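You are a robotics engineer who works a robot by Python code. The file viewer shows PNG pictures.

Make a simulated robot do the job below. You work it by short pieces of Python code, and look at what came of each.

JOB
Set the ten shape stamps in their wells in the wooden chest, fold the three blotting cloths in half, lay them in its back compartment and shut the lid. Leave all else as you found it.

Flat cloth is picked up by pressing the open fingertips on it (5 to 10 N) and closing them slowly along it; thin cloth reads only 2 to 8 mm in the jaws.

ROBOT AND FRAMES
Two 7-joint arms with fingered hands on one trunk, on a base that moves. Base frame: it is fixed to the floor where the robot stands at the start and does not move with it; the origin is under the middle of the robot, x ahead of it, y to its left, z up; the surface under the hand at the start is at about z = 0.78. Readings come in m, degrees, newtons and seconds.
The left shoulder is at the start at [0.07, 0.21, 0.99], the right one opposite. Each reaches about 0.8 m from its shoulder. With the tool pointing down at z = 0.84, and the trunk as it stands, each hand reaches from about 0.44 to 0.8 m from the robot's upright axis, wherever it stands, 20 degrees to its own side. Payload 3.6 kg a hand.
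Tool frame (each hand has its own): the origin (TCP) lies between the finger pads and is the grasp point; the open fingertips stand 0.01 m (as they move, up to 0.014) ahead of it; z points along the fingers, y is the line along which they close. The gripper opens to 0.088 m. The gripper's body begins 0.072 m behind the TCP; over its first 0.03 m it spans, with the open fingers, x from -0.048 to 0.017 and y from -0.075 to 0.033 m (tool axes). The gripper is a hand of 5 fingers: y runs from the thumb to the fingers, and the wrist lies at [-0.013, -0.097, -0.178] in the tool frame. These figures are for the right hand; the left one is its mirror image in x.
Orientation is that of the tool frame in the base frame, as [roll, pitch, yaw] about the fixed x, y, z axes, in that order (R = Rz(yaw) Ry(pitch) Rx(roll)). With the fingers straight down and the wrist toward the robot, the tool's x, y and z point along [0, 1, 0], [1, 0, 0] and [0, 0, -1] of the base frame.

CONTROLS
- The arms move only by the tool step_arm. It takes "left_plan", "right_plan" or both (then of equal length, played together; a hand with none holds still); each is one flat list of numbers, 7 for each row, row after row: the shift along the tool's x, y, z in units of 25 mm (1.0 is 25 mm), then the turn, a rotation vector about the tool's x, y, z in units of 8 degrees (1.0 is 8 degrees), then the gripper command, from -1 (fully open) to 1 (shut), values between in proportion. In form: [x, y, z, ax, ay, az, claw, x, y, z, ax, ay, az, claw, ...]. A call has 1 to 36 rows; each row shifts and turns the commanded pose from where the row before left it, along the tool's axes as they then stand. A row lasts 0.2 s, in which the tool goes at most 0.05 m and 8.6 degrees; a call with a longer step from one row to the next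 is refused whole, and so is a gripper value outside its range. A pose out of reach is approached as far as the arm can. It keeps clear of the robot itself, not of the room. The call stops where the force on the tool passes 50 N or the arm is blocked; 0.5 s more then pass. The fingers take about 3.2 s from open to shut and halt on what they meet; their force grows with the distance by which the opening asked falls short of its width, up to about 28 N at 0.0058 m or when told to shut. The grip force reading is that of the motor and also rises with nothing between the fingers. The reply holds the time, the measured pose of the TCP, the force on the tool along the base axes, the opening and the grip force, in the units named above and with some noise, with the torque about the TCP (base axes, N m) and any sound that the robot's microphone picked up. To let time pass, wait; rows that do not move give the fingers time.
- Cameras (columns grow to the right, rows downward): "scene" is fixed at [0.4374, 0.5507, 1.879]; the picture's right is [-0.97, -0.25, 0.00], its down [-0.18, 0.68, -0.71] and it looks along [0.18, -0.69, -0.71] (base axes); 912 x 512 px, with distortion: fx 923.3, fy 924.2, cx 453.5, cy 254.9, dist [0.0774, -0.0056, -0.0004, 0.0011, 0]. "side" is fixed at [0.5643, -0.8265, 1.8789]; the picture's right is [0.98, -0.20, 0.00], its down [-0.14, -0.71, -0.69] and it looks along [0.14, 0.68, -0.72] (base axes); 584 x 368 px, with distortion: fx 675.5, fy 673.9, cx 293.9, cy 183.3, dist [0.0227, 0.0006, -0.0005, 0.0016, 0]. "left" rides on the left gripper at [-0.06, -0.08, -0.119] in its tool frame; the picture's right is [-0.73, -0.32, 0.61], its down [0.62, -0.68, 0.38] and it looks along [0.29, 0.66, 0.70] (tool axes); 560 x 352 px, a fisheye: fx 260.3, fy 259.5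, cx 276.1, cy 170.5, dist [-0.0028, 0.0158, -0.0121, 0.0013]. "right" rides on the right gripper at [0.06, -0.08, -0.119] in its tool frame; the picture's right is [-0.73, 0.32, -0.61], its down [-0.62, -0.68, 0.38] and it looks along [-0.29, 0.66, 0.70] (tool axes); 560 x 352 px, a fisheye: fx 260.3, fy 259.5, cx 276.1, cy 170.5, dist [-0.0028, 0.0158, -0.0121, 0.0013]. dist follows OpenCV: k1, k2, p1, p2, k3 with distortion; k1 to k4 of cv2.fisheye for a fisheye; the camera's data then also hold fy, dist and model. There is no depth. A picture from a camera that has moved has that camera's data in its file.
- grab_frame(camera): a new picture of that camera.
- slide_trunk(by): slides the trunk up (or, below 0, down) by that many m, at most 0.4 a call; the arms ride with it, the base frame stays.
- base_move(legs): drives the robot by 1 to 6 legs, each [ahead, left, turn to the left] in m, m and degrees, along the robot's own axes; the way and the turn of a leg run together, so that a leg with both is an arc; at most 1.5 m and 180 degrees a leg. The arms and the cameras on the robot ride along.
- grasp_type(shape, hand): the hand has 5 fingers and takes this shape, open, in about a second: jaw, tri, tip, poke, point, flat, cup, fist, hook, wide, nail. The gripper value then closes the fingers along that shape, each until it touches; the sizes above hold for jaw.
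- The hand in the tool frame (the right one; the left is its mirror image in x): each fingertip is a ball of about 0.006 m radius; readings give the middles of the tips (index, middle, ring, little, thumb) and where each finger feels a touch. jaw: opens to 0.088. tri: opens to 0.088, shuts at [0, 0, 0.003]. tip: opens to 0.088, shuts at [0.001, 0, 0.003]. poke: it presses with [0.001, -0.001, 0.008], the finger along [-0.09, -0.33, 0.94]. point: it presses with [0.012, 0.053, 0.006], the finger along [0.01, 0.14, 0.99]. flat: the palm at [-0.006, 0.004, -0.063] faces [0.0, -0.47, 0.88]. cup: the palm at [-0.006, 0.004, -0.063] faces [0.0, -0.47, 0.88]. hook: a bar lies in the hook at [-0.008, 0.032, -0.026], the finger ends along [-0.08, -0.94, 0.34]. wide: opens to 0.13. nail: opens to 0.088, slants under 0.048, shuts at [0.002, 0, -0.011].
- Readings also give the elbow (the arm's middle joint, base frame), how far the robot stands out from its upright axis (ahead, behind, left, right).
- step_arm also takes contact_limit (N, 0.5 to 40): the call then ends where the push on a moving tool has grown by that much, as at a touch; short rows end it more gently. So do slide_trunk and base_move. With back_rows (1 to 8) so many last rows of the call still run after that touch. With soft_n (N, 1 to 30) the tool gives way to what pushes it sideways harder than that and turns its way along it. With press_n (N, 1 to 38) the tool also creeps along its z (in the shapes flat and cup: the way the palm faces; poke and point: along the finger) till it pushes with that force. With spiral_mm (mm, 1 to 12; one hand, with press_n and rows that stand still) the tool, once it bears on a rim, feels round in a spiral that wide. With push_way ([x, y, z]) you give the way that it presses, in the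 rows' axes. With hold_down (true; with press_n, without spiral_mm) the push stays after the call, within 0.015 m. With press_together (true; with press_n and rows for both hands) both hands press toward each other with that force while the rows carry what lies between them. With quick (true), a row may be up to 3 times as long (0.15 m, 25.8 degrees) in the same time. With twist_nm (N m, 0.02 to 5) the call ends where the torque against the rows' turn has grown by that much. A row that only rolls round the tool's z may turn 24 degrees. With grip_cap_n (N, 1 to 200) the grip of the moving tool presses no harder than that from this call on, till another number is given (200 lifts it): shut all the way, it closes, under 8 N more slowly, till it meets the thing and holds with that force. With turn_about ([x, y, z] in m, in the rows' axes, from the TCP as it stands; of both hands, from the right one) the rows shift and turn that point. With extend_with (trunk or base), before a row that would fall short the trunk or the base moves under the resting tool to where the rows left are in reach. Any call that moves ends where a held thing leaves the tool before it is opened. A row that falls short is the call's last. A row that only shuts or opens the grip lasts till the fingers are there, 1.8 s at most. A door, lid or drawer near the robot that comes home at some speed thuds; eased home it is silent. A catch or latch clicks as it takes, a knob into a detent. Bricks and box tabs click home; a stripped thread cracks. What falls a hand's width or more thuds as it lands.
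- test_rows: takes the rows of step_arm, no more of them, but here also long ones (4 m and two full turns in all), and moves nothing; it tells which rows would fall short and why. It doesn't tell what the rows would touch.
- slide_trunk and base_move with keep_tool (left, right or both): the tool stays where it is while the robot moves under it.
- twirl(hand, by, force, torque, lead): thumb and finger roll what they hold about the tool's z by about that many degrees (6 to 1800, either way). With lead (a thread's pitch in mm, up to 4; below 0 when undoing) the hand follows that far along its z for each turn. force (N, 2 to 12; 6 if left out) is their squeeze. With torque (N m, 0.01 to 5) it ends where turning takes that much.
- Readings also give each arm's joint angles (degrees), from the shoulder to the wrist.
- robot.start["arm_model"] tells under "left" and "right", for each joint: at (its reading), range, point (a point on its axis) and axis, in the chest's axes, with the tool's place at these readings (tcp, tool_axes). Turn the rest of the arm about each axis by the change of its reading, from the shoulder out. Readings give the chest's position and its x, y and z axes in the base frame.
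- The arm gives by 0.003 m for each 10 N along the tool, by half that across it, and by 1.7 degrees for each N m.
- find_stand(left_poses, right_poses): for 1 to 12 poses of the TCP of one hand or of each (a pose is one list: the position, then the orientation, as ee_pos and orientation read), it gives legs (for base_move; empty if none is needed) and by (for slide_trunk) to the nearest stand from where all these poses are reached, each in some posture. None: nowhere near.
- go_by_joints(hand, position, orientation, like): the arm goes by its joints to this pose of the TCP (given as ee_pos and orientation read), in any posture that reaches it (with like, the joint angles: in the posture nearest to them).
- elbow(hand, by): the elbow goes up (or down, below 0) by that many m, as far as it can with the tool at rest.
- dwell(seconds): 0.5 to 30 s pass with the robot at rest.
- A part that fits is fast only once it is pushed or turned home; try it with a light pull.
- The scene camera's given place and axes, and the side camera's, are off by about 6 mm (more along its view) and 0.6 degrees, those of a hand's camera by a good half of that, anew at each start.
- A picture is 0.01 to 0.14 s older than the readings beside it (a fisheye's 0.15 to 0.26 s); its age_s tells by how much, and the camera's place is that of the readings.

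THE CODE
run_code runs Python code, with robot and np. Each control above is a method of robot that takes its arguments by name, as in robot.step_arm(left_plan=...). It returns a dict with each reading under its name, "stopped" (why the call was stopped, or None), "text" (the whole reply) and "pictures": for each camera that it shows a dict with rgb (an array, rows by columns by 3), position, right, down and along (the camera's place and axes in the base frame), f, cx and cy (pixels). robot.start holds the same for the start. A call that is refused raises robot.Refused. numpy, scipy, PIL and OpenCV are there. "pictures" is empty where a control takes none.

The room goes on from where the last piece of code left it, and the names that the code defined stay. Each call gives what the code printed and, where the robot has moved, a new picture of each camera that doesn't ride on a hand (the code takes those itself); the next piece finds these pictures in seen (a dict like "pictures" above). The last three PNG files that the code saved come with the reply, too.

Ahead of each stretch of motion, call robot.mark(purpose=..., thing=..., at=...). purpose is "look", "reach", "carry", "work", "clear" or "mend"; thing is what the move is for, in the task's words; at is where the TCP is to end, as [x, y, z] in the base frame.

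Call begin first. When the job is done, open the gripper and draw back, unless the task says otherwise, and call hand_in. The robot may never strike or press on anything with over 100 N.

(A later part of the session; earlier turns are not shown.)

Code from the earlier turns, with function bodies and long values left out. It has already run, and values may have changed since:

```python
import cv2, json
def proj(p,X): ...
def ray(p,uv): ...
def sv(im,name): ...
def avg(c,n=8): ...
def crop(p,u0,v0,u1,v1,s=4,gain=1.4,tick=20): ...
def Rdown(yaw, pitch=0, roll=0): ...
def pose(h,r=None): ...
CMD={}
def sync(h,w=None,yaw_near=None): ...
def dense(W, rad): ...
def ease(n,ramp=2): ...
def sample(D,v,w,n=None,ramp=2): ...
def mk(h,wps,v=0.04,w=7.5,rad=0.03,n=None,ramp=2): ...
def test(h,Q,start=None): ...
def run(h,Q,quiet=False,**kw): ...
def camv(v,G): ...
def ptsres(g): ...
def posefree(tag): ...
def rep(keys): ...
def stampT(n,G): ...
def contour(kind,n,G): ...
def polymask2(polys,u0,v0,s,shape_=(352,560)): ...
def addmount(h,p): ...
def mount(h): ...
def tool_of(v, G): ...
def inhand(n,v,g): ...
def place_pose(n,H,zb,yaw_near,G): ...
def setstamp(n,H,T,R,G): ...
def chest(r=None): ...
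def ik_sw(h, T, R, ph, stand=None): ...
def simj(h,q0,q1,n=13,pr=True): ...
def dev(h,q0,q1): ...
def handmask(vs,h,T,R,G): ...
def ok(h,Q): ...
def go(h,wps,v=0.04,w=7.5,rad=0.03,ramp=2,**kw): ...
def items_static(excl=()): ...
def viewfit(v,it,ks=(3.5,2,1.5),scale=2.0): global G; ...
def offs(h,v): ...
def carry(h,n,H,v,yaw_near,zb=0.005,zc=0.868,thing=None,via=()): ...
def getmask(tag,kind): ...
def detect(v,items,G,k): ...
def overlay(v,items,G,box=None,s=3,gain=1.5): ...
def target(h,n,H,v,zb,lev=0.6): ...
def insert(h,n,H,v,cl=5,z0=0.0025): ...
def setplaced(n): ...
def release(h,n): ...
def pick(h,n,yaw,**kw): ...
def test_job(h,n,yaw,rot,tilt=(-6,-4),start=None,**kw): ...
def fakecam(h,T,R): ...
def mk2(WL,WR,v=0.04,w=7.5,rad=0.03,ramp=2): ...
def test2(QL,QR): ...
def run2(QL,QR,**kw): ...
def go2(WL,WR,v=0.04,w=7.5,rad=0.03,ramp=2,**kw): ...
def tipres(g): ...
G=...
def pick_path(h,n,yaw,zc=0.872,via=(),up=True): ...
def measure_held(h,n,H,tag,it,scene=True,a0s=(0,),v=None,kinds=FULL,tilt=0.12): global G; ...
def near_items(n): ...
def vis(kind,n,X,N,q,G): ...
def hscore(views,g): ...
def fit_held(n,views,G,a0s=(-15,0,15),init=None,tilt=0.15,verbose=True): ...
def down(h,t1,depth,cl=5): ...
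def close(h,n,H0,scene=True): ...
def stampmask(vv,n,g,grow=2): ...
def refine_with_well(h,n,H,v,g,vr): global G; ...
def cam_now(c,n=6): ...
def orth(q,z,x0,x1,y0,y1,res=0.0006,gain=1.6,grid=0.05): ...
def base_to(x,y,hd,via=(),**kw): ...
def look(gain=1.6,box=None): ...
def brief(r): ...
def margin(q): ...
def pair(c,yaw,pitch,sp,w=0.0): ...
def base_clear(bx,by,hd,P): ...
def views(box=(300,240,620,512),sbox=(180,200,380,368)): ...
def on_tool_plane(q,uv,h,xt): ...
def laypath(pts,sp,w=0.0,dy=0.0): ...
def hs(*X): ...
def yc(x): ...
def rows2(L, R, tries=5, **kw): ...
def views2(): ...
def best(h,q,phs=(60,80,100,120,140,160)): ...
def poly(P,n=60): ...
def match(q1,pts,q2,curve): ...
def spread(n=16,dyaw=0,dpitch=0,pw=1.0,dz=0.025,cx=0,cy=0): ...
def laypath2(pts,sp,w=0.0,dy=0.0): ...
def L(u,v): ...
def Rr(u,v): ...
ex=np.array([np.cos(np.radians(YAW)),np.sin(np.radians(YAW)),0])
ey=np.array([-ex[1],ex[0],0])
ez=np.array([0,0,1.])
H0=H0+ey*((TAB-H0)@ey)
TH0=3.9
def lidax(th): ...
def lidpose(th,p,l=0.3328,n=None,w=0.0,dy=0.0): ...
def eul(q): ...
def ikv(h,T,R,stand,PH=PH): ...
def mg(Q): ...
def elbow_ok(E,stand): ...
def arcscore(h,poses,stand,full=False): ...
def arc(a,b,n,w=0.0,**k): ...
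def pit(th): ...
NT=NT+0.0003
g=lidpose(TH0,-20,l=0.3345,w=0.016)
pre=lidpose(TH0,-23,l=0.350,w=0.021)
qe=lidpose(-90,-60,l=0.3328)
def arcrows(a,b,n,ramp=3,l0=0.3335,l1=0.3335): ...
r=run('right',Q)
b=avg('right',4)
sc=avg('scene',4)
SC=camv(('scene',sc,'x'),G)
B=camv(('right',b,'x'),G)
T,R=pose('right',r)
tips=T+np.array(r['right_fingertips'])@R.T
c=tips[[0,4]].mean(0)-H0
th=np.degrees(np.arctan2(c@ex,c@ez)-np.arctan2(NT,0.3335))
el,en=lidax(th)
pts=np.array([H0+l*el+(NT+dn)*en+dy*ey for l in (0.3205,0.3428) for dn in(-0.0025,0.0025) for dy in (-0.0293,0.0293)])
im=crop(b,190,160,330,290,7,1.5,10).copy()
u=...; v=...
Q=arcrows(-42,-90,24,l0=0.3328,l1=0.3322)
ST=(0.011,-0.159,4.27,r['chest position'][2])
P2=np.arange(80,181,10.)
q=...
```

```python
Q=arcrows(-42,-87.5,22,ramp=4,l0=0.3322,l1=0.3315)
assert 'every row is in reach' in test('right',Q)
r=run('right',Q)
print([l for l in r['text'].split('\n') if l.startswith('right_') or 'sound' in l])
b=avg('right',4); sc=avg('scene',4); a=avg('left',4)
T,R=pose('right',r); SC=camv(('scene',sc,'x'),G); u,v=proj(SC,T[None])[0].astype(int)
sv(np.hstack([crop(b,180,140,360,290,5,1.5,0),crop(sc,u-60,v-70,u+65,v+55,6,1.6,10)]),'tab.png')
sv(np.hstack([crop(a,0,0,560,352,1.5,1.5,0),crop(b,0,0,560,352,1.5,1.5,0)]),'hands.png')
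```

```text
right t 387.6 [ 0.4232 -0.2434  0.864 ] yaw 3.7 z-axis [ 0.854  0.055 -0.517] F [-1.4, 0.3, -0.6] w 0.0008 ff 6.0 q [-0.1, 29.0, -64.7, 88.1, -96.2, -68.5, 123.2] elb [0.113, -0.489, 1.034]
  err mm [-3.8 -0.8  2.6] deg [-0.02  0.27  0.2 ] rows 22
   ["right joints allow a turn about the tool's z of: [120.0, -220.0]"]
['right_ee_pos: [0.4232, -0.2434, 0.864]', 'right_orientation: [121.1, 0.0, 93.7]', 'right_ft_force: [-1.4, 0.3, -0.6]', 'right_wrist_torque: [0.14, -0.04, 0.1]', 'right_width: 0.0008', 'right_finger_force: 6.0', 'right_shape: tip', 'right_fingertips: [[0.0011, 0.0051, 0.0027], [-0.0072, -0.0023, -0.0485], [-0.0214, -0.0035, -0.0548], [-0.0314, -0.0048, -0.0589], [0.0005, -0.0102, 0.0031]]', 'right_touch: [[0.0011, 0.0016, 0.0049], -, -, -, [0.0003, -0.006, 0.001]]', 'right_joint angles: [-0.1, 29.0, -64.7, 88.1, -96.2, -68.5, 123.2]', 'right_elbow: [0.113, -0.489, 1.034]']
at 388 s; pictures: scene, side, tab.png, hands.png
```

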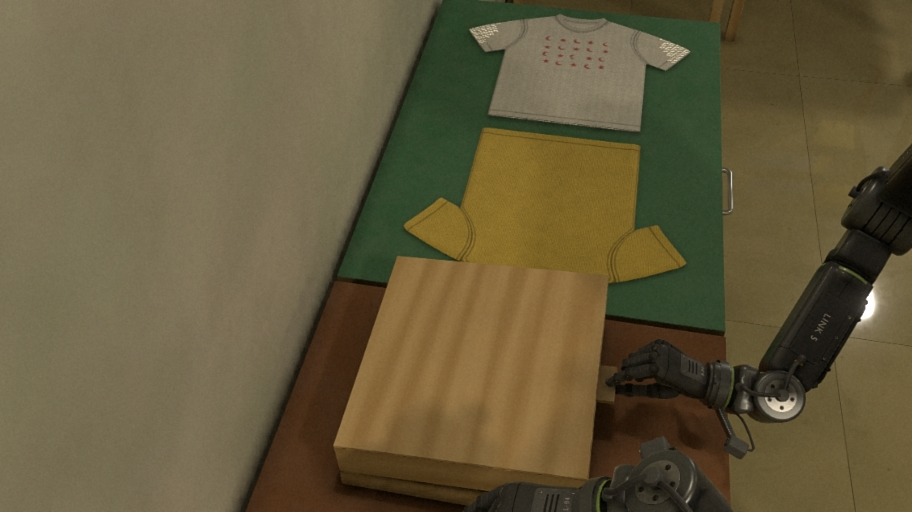

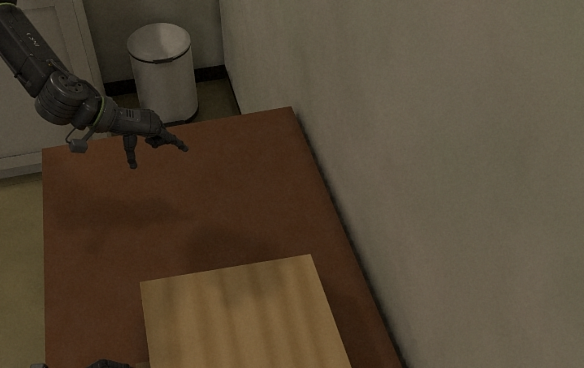

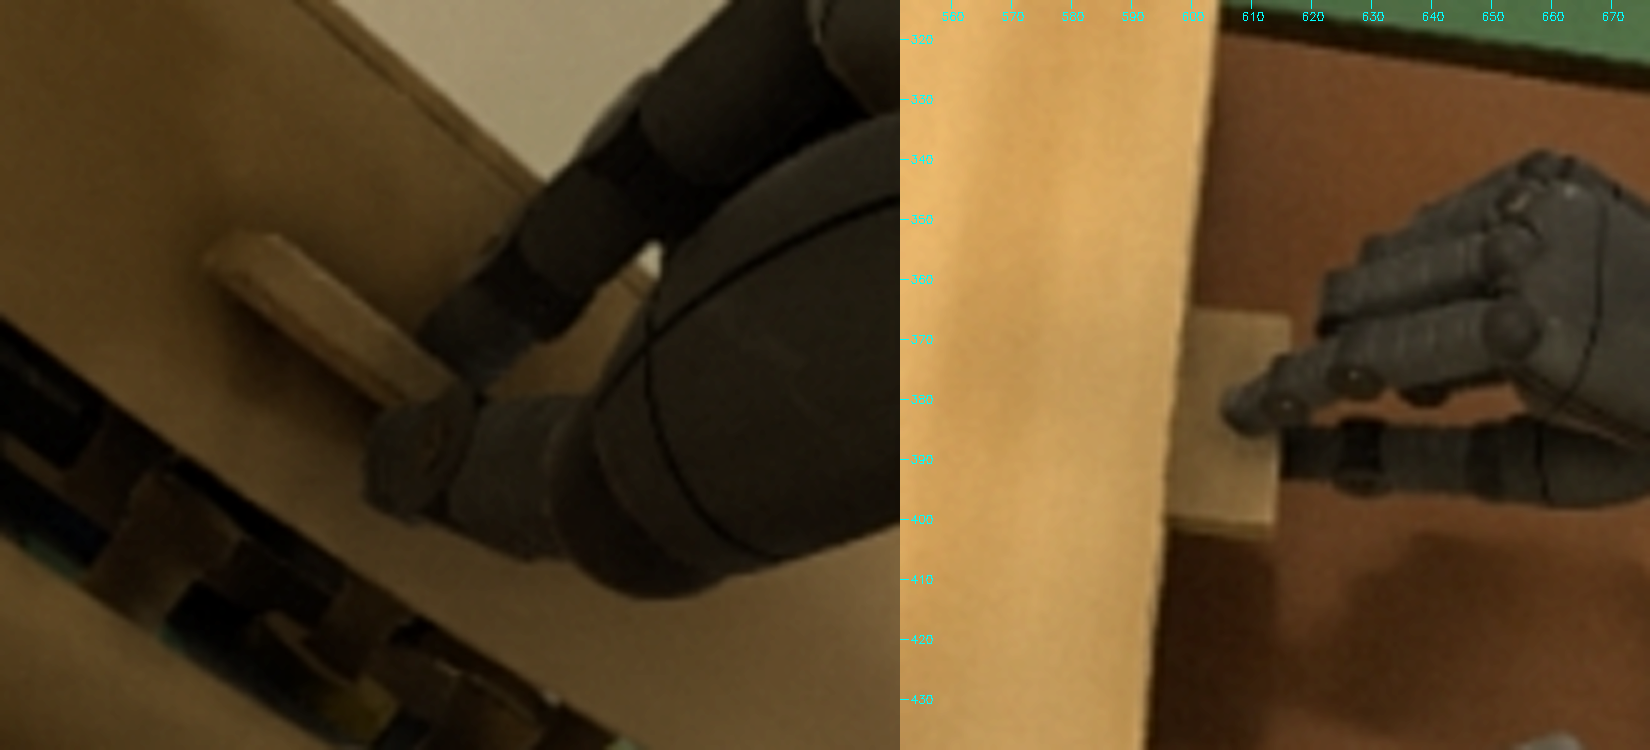

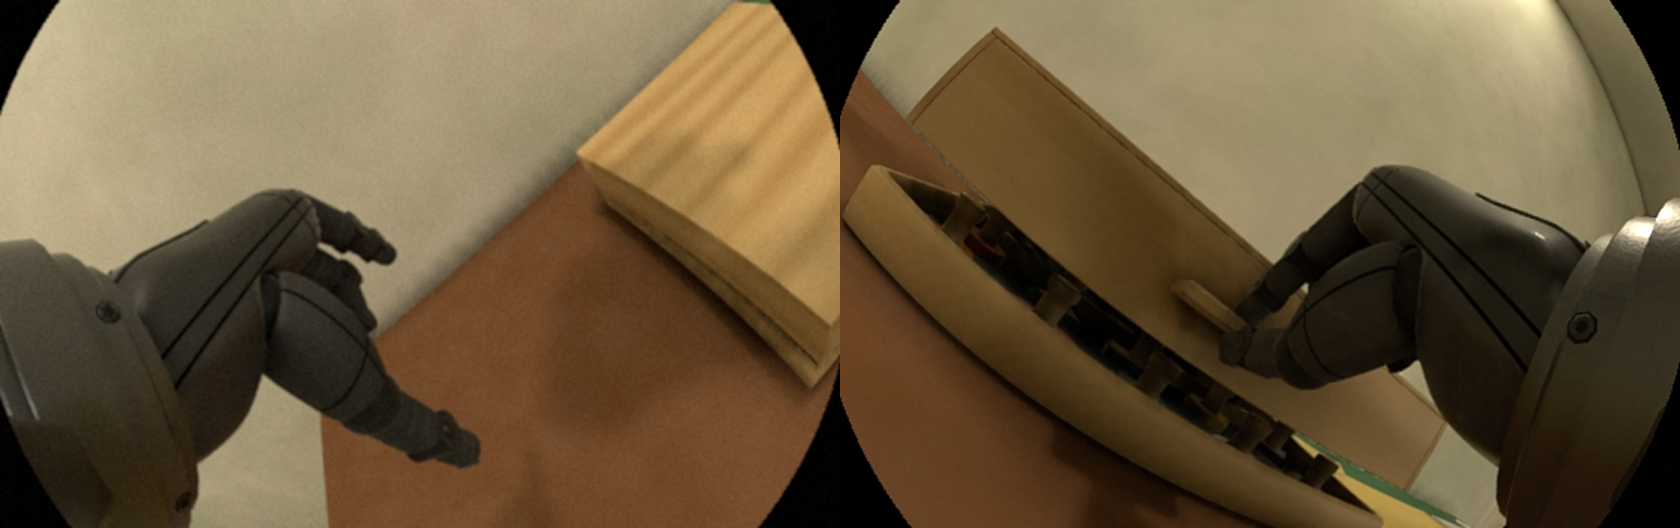

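```python
sync('right',0.0); q0=CMD['right'].copy(); print(q0)
Q=np.array([q0+np.array([min(0.0015,0.0005*i),0,-0.003*i,0,0,0,0]) for i in range(1,10)])
assert 'every row is in reach' in test('right',Q)
r=run('right',Q,contact_limit=4)
print(r['stopped']); print([l for l in r['text'].split('\n') if l.startswith('right_') or 'sound' in l])
b=avg('right',4); sc=avg('scene',4); a=avg('left',4)
sv(np.hstack([crop(a,360,80,560,280,4,1.6,0),crop(b,0,60,400,260,4,2.0,0)[:, :1200]]),'hands.png')
```

```text
[  0.4232  -0.2434   0.864    3.7    -58.9     -0.       0.    ]
STOPPED: stopped in row 5 (right hand): the force on the tool changed by as much as was asked; the commanded pose now lies on the row's line, as far along as the tool got
right t 391.9 [ 0.4231 -0.2433  0.8565] yaw 3.5 z-axis [ 0.854  0.056 -0.517] F [-2.8, -0.3, -0.8] w 0.003 ff 6.3 q [0.2, 28.2, -65.0, 85.9, -96.8, -68.7, 124.7] elb [0.114, -0.485, 1.033]
  err mm [-1.6  0.1 19.5] deg [ 0.1   0.01 -0.  ] rows 9
   ["right joints allow a turn about the tool's z of: [120.0, -220.0]", "stopped in row 5 (right hand): the force on the tool changed by as much as was asked; the commanded pose now lies on the row's line, as far along as the tool got"]
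stopped in row 5 (right hand): the force on the tool changed by as much as was asked; the commanded pose now lies on the row's line, as far along as the tool got
['right_ee_pos: [0.4231, -0.2433, 0.8565]', 'right_orientation: [121.1, -0.1, 93.7]', 'right_ft_force: [-2.8, -0.3, -0.8]', 'right_wrist_torque: [0.15, 0.0, 0.08]', 'right_width: 0.003', 'right_finger_force: 6.3', 'right_shape: tip', 'right_fingertips: [[0.0011, 0.0051, 0.0027], [-0.0074, -0.0006, -0.0486], [-0.0214, -0.0035, -0.0548], [-0.0314, -0.0048, -0.0589], [0.0005, -0.0102, 0.0031]]', 'right_touch: [[0.0005, 0.0021, 0.0044], -, -, -, [0.0001, -0.0074, 0.0013]]', 'right_joint angles: [0.2, 28.2, -65.0, 85.9, -96.8, -68.7, 124.7]', 'right_elbow: [0.114, -0.485, 1.033]']
at 392 s; pictures: scene, side, hands.png
```

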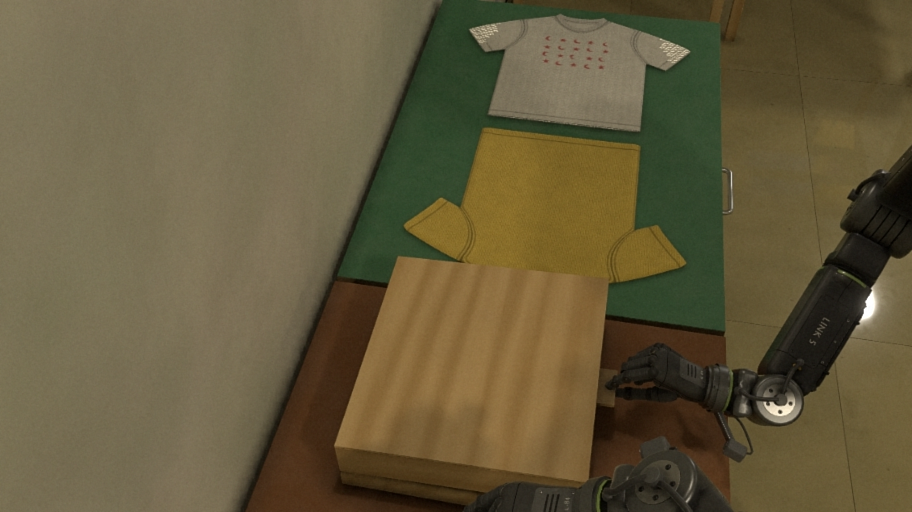

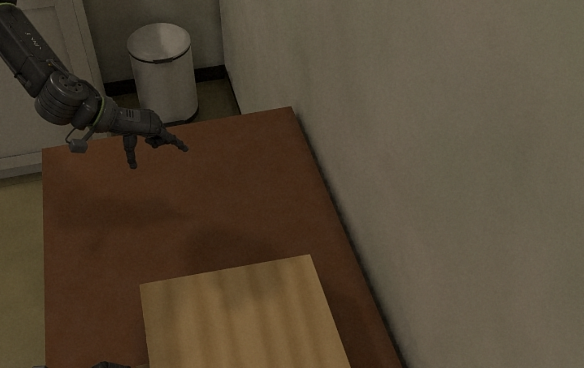

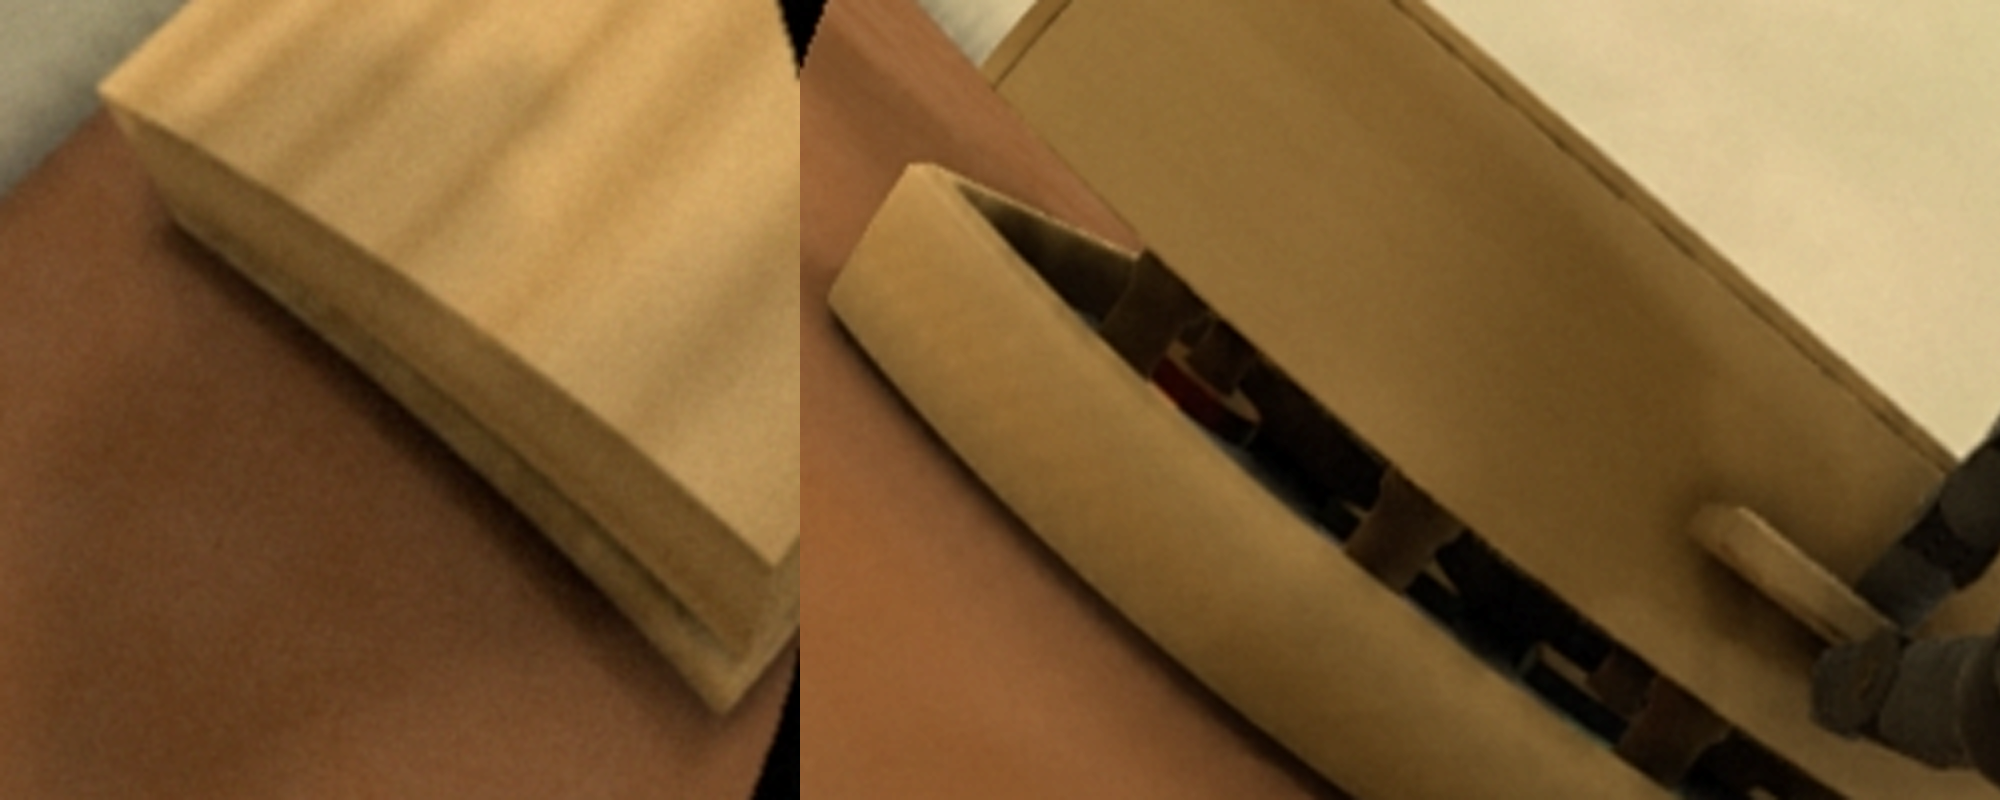

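```python
B=camv(('right',b,'x'),G)
def onfront(uv,s=-0.3205):
    d=ray(B,uv)[0]; o=B['position']; t=(s-(o-H0)@ex)/(d@ex); return o+t*d
def c4(u,v): return ((u-800)/4-0.4,60+v/4-0.4)
for k,uv in {'lid corner':(985,72),'base corner':(908,165),'base bottom':(829,298),'lid edge mid':(1400,465),'base edge mid':(1345,555),'lid edge r':(1720,732),'base edge r':(1620,755),'tab root':(1690,520)}.items(): print(k,onfront(c4(*uv)).round(4))
T,R=pose('right',r); print(T+np.array(r['right_fingertips'])[[0,4]]@R.T, B['position'])
```

```text
lid corner [ 0.4288 -0.0739  0.8323]
base corner [ 0.4287 -0.0722  0.8125]
base bottom [ 0.4287 -0.0729  0.7864]
lid edge mid [ 0.4348 -0.1724  0.8317]
base edge mid [ 0.4349 -0.1737  0.8158]
lid edge r [ 0.4387 -0.236   0.8285]
base edge r [ 0.4381 -0.2253  0.8163]
tab root [ 0.4373 -0.2119  0.8523]
[[ 0.428  -0.2419  0.8595]
 [ 0.4205 -0.243   0.8462]] [ 0.2795 -0.1939  0.8496]
at 392 s; pictures: none, as the robot has not moved
```

```python
sync('right',0.0); q0=CMD['right'].copy()
Q=np.array([q0+np.array([-min(0.002,0.0008*i),0,-0.003*i,0,0,0,0]) for i in range(1,8)])
assert 'every row is in reach' in test('right',Q)
r=run('right',Q,contact_limit=7)
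print([l for l in r['text'].split('\n') if l.startswith('right_') or 'sound' in l])
b=avg('right',4); sc=avg('scene',4); a=avg('left',4)
sv(np.hstack([crop(a,360,80,560,280,4,1.6,0),crop(b,0,60,400,260,4,2.0,0)[:, :1200]]),'hands.png')
```

```text
STOPPED: stopped in row 7 (right hand): the force on the tool changed by as much as was asked; the commanded pose now lies on the row's line, as far along as the tool got
right t 397.0 [ 0.4209 -0.2431  0.8384] yaw 3.7 z-axis [ 0.854  0.055 -0.517] F [-2.7, -0.6, 0.5] w 0.0032 ff 6.1 q [-1.4, 25.4, -62.2, 80.6, -101.0, -67.6, 128.5] elb [0.106, -0.472, 1.026]
  err mm [-0.2  0.2  2.9] deg [-0.1  -0.01  0.  ] rows 7
   ["right joints allow a turn about the tool's z of: [110.0, -80.0]", "stopped in row 7 (right hand): the force on the tool changed by as much as was asked; the commanded pose now lies on the row's line, as far along as the tool got"]
['right_ee_pos: [0.4209, -0.2431, 0.8384]', 'right_orientation: [121.1, 0.0, 93.7]', 'right_ft_force: [-2.7, -0.6, 0.5]', 'right_wrist_torque: [0.14, -0.05, 0.09]', 'right_width: 0.0032', 'right_finger_force: 6.1', 'right_shape: tip', 'right_fingertips: [[0.0008, 0.0072, 0.0035], [-0.0074, -0.0006, -0.0486], [-0.0214, -0.0035, -0.0548], [-0.0314, -0.0048, -0.0589], [-0.0005, -0.0085, 0.0036]]', 'right_touch: [[0.0011, 0.0045, 0.0056], -, -, -, [-0.0004, -0.006, 0.0014]]', 'right_joint angles: [-1.4, 25.4, -62.2, 80.6, -101.0, -67.6, 128.5]', 'right_elbow: [0.106, -0.472, 1.026]']
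at 398 s; pictures: scene, side, hands.png
```

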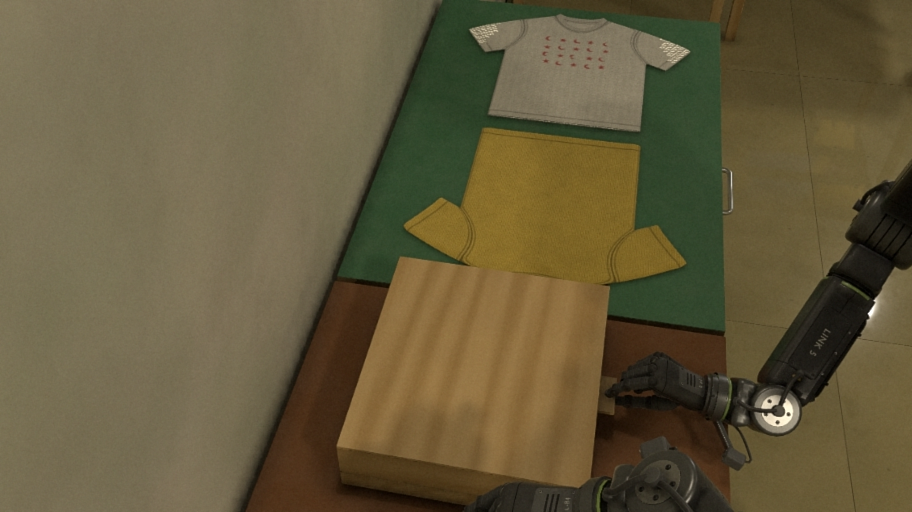

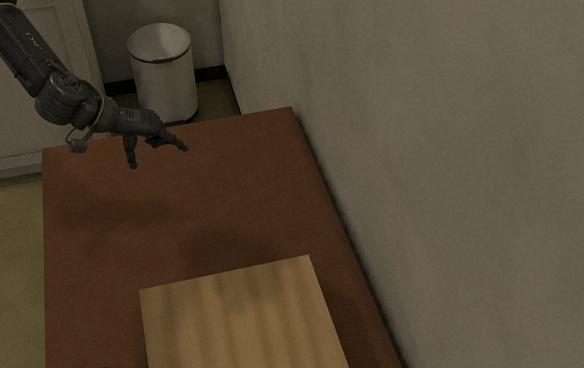

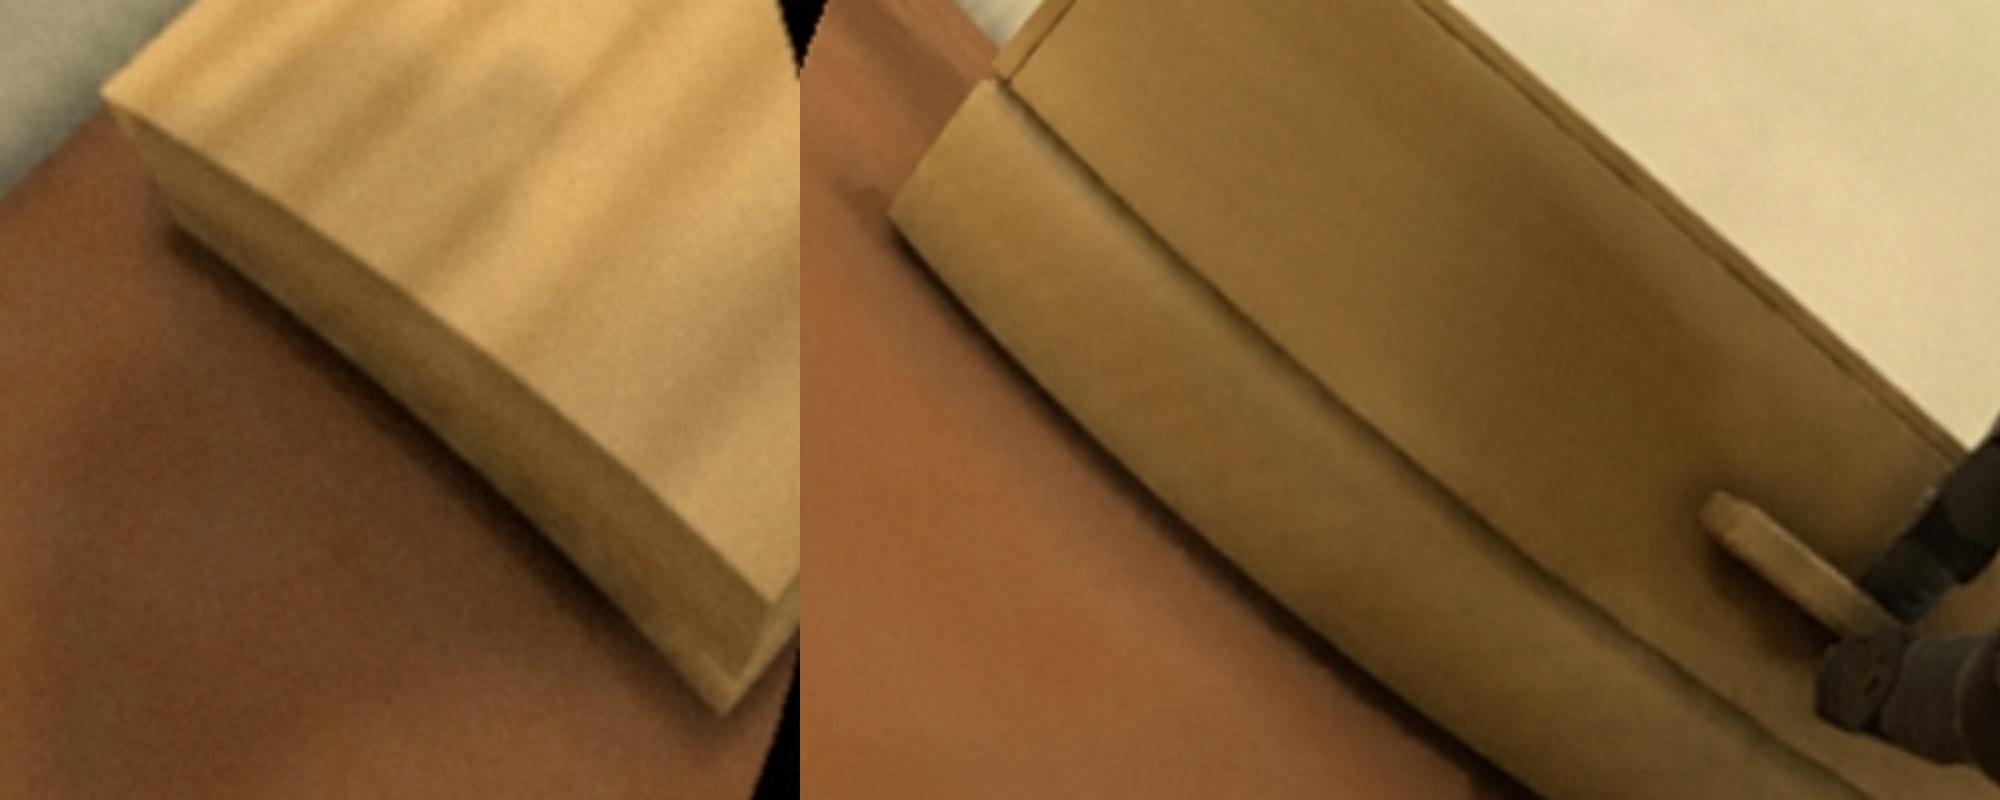

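```python
sync('right',0.003); q0=CMD['right'].copy()
w1=q0+np.array([-0.003,0,0.001,0,0,0,0]); w1[6]=0.016
w2=q0+np.array([-0.028,-0.002,0.004,0,2,0,0]); w2[6]=0.03
w3=np.array([0.39,-0.33,0.98,3.5,-35,0,0.088])
Q1=mk('right',[w1],v=0.004,ramp=1); Q1=np.vstack([Q1,Q1[-1]])
Q2=sample(dense([w1,w2,w3],0.015),0.022,7.5,None,3)
Q=np.vstack([Q1,Q2]); print(Q.round(3)); t=test('right',Q); print(t)
assert 'every row is in reach' in t
robot.mark(purpose='clear',thing='lid of the wooden chest',at=[0.39,-0.33,0.98])
r=run('right',Q,grip_cap_n=200)
print([l for l in r['text'].split('\n') if 'sound' in l or 'width' in l])
b=avg('right',4); sc=avg('scene',6); a=avg('left',4); sd=avg('side',8)
sv(np.hstack([crop(a,0,0,560,352,1.5,1.5,0),crop(b,0,0,560,352,1.5,1.5,0)]),'hands.png')
sv(crop(sc,300,230,660,512,4,1.6,20),'fixed.png')
```

```text
[[  0.42   -0.243   0.839   3.7   -58.9    -0.      0.006]
 [  0.419  -0.243   0.839   3.7   -58.9    -0.      0.013]
 [  0.418  -0.243   0.839   3.7   -58.9    -0.      0.016]
 [  0.418  -0.243   0.839   3.7   -58.9    -0.      0.016]
 [  0.415  -0.243   0.84    3.7   -58.643  -0.      0.018]
 [  0.408  -0.244   0.841   3.7   -58.129  -0.      0.021]
 [  0.4    -0.245   0.843   3.698 -57.222  -0.      0.027]
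 [  0.393  -0.251   0.852   3.686 -55.358  -0.      0.034]
 [  0.392  -0.261   0.869   3.661 -52.671  -0.      0.041]
 [  0.392  -0.272   0.886   3.637 -49.952  -0.      0.048]
 [  0.392  -0.283   0.903   3.612 -47.234  -0.      0.056]
 [  0.391  -0.293   0.92    3.587 -44.515  -0.      0.063]
 [  0.391  -0.304   0.937   3.562 -41.797  -0.      0.07 ]
 [  0.391  -0.314   0.954   3.537 -39.078  -0.      0.077]
 [  0.39   -0.322   0.967   3.519 -37.039  -0.      0.083]
 [  0.39   -0.327   0.976   3.506 -35.68   -0.      0.086]
 [  0.39   -0.33    0.98    3.5   -35.      0.      0.088]]
every row is in reach
right fingertips at the last pose, as now bent (base frame): [[0.401, -0.329, 0.98], [0.365, -0.339, 1.018], [0.36, -0.353, 1.021], [0.358, -0.363, 1.024], [0.388, -0.33, 0.971]]
right t 405.9 [ 0.3937 -0.3298  0.9782] yaw 3.8 z-axis [ 0.571  0.035 -0.82 ] F [0.1, -0.3, -0.2] w 0.0813 ff 0.0 q [-12.2, 57.8, -47.1, 137.0, -49.2, -62.8, 89.1] elb [0.092, -0.613, 1.133]
  err mm [ 3.7  0.2 -1.8] deg [-0.11  0.09  0.2 ] rows 17
   ["right joints allow a turn about the tool's z of: [80.0, -70.0]"]
['left_width: 0.0761', 'right_width: 0.0813']
at 407 s; pictures: scene, side, hands.png, fixed.png
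```

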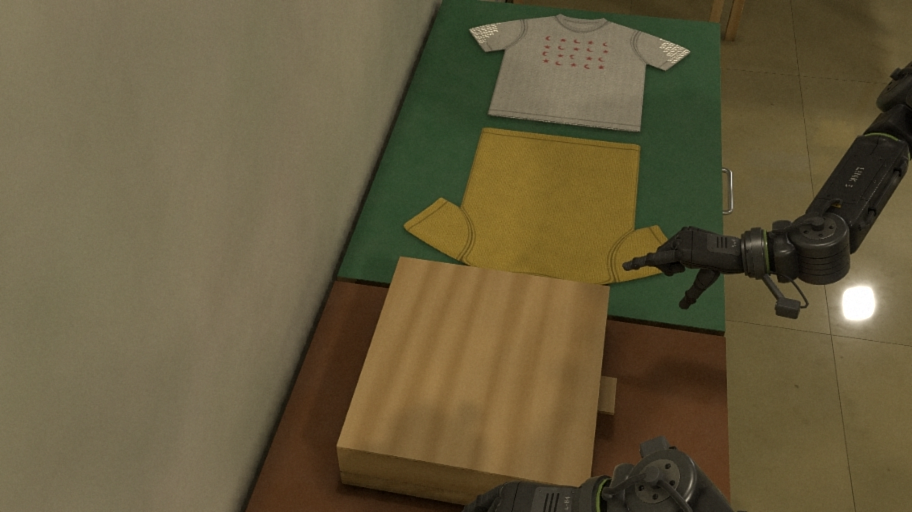

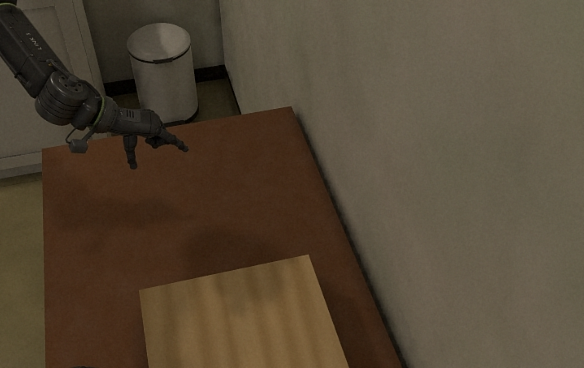

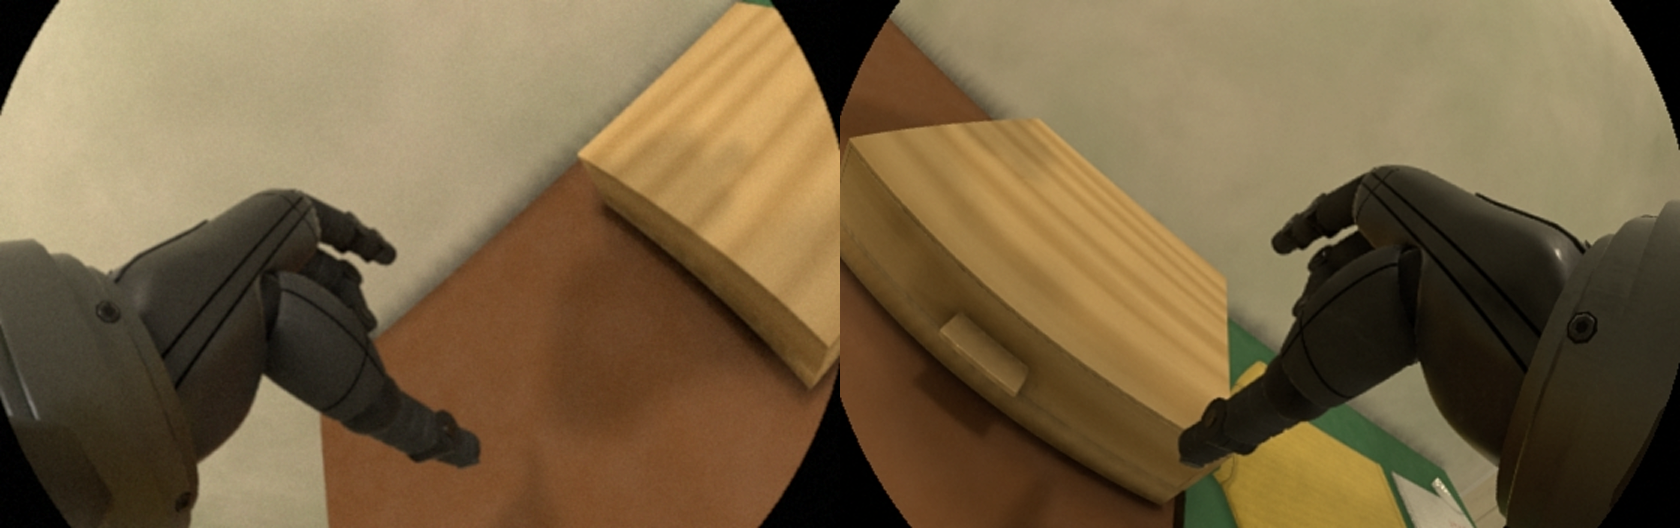

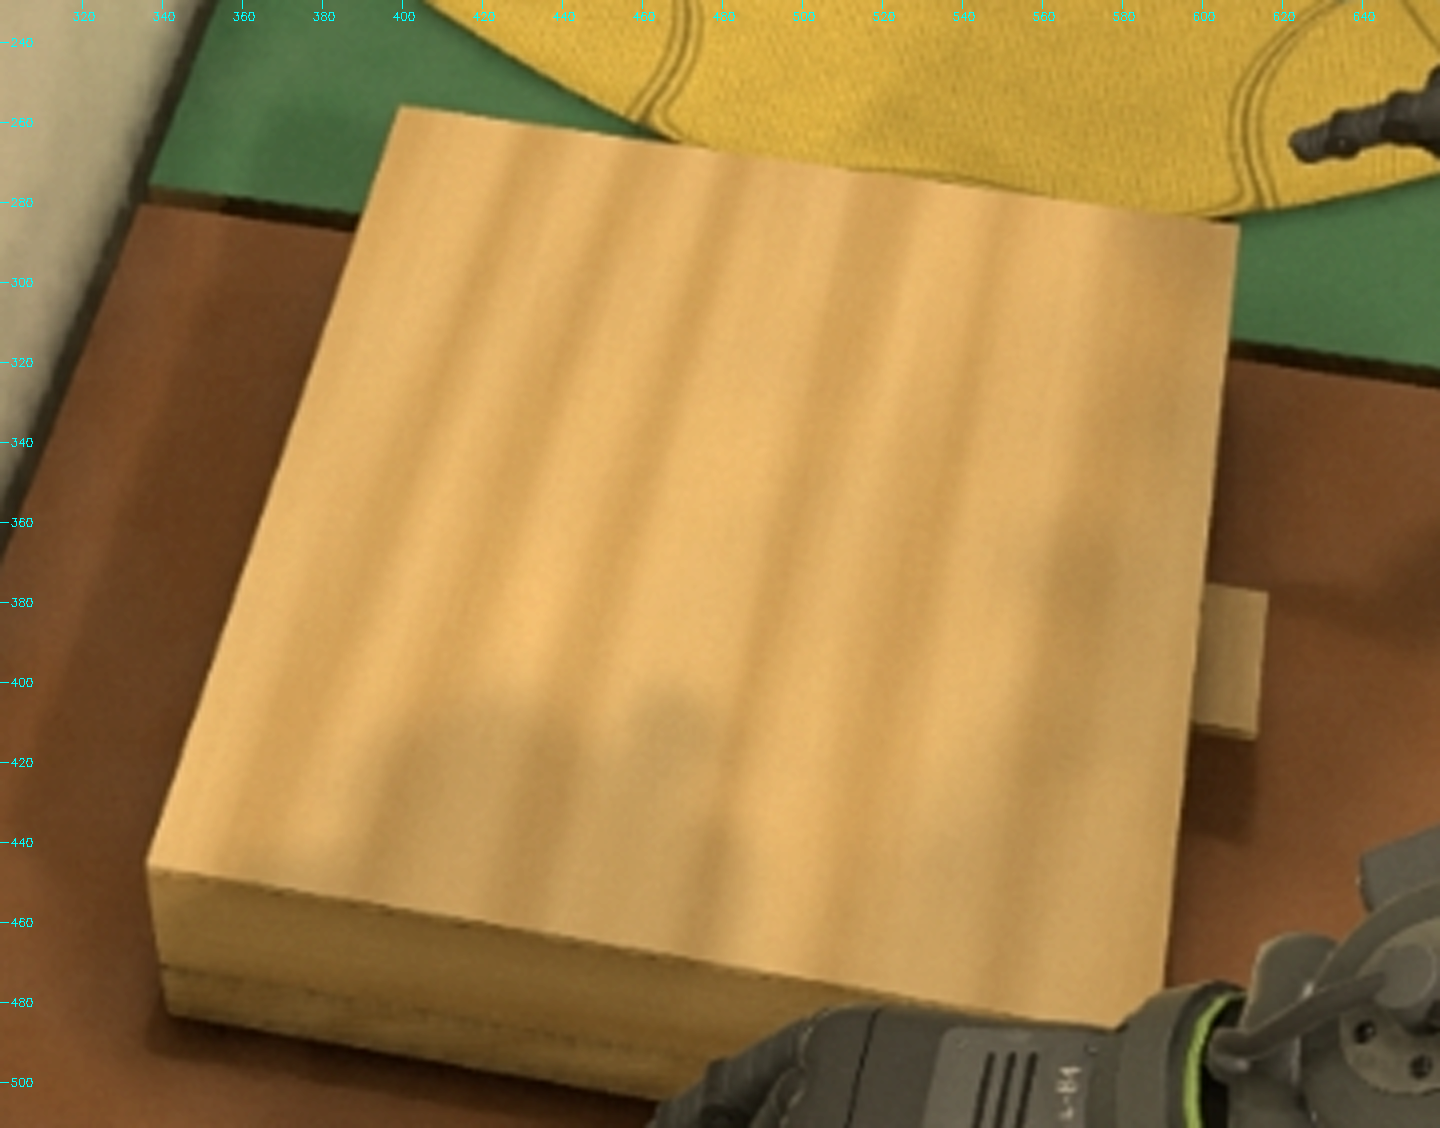

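```python
p0=robot.start['pictures']
sv(np.hstack([crop(p0['scene'],240,0,800,512,1.4,1.5,0),crop(sc,240,0,800,512,1.4,1.5,0)]),'cmp1.png')
sv(np.hstack([crop(p0['side'],0,0,480,368,1.6,1.9,0),crop(sd,0,0,480,368,1.6,1.9,0)]),'cmp2.png')
```

```text
at 407 s; pictures: cmp1.png, cmp2.png
```

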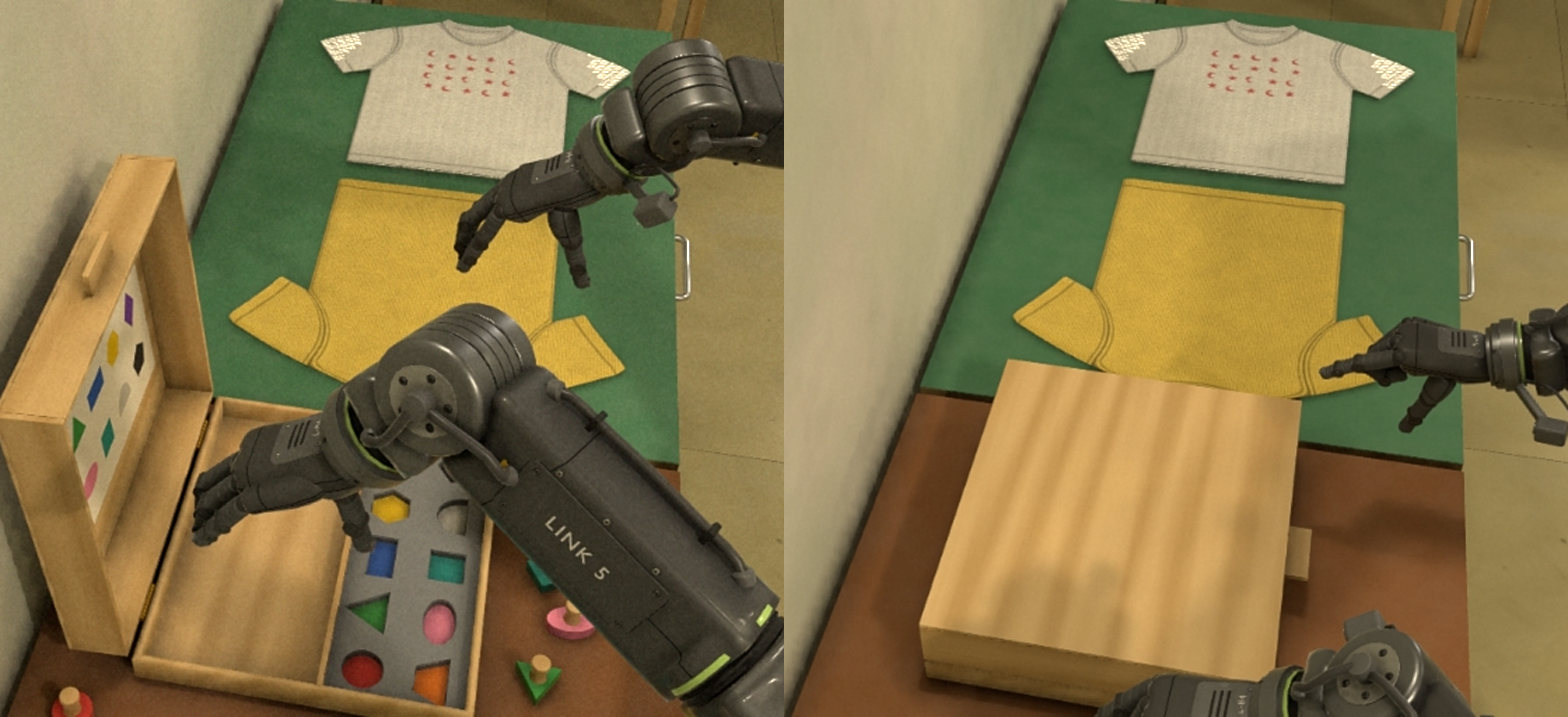

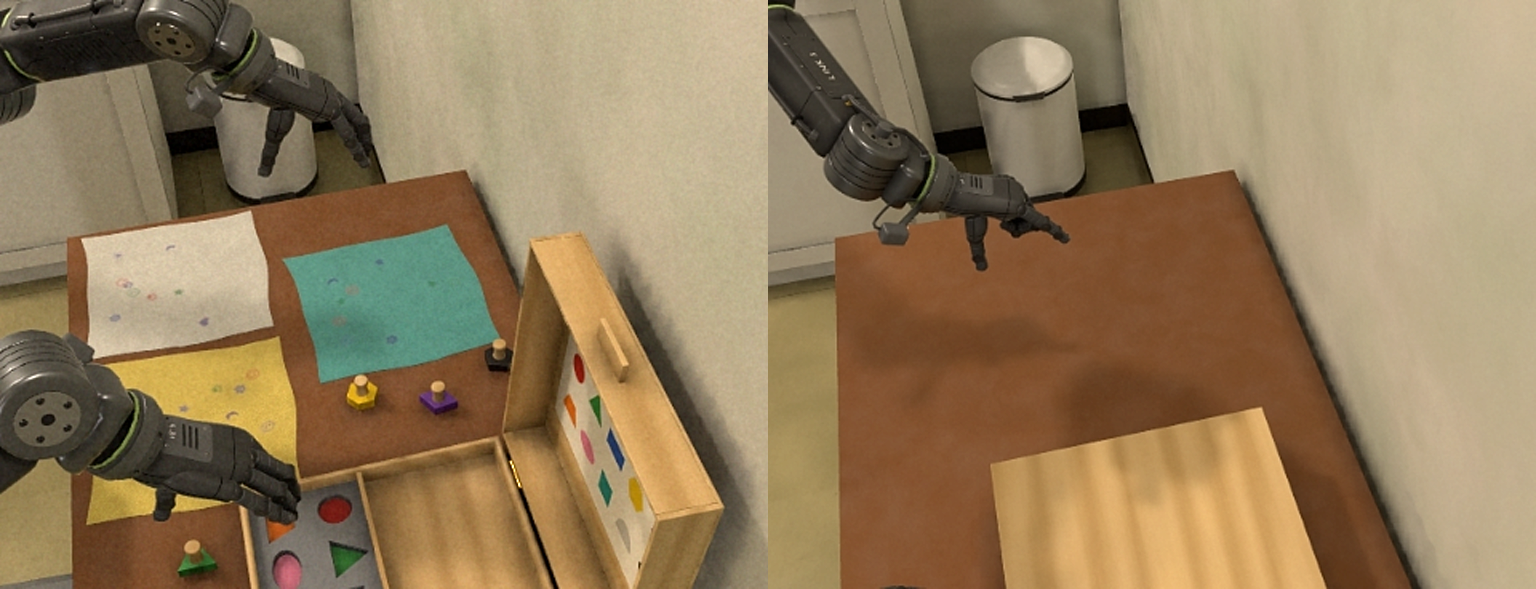

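Request:
hand_in()

```text
Handed in.
```

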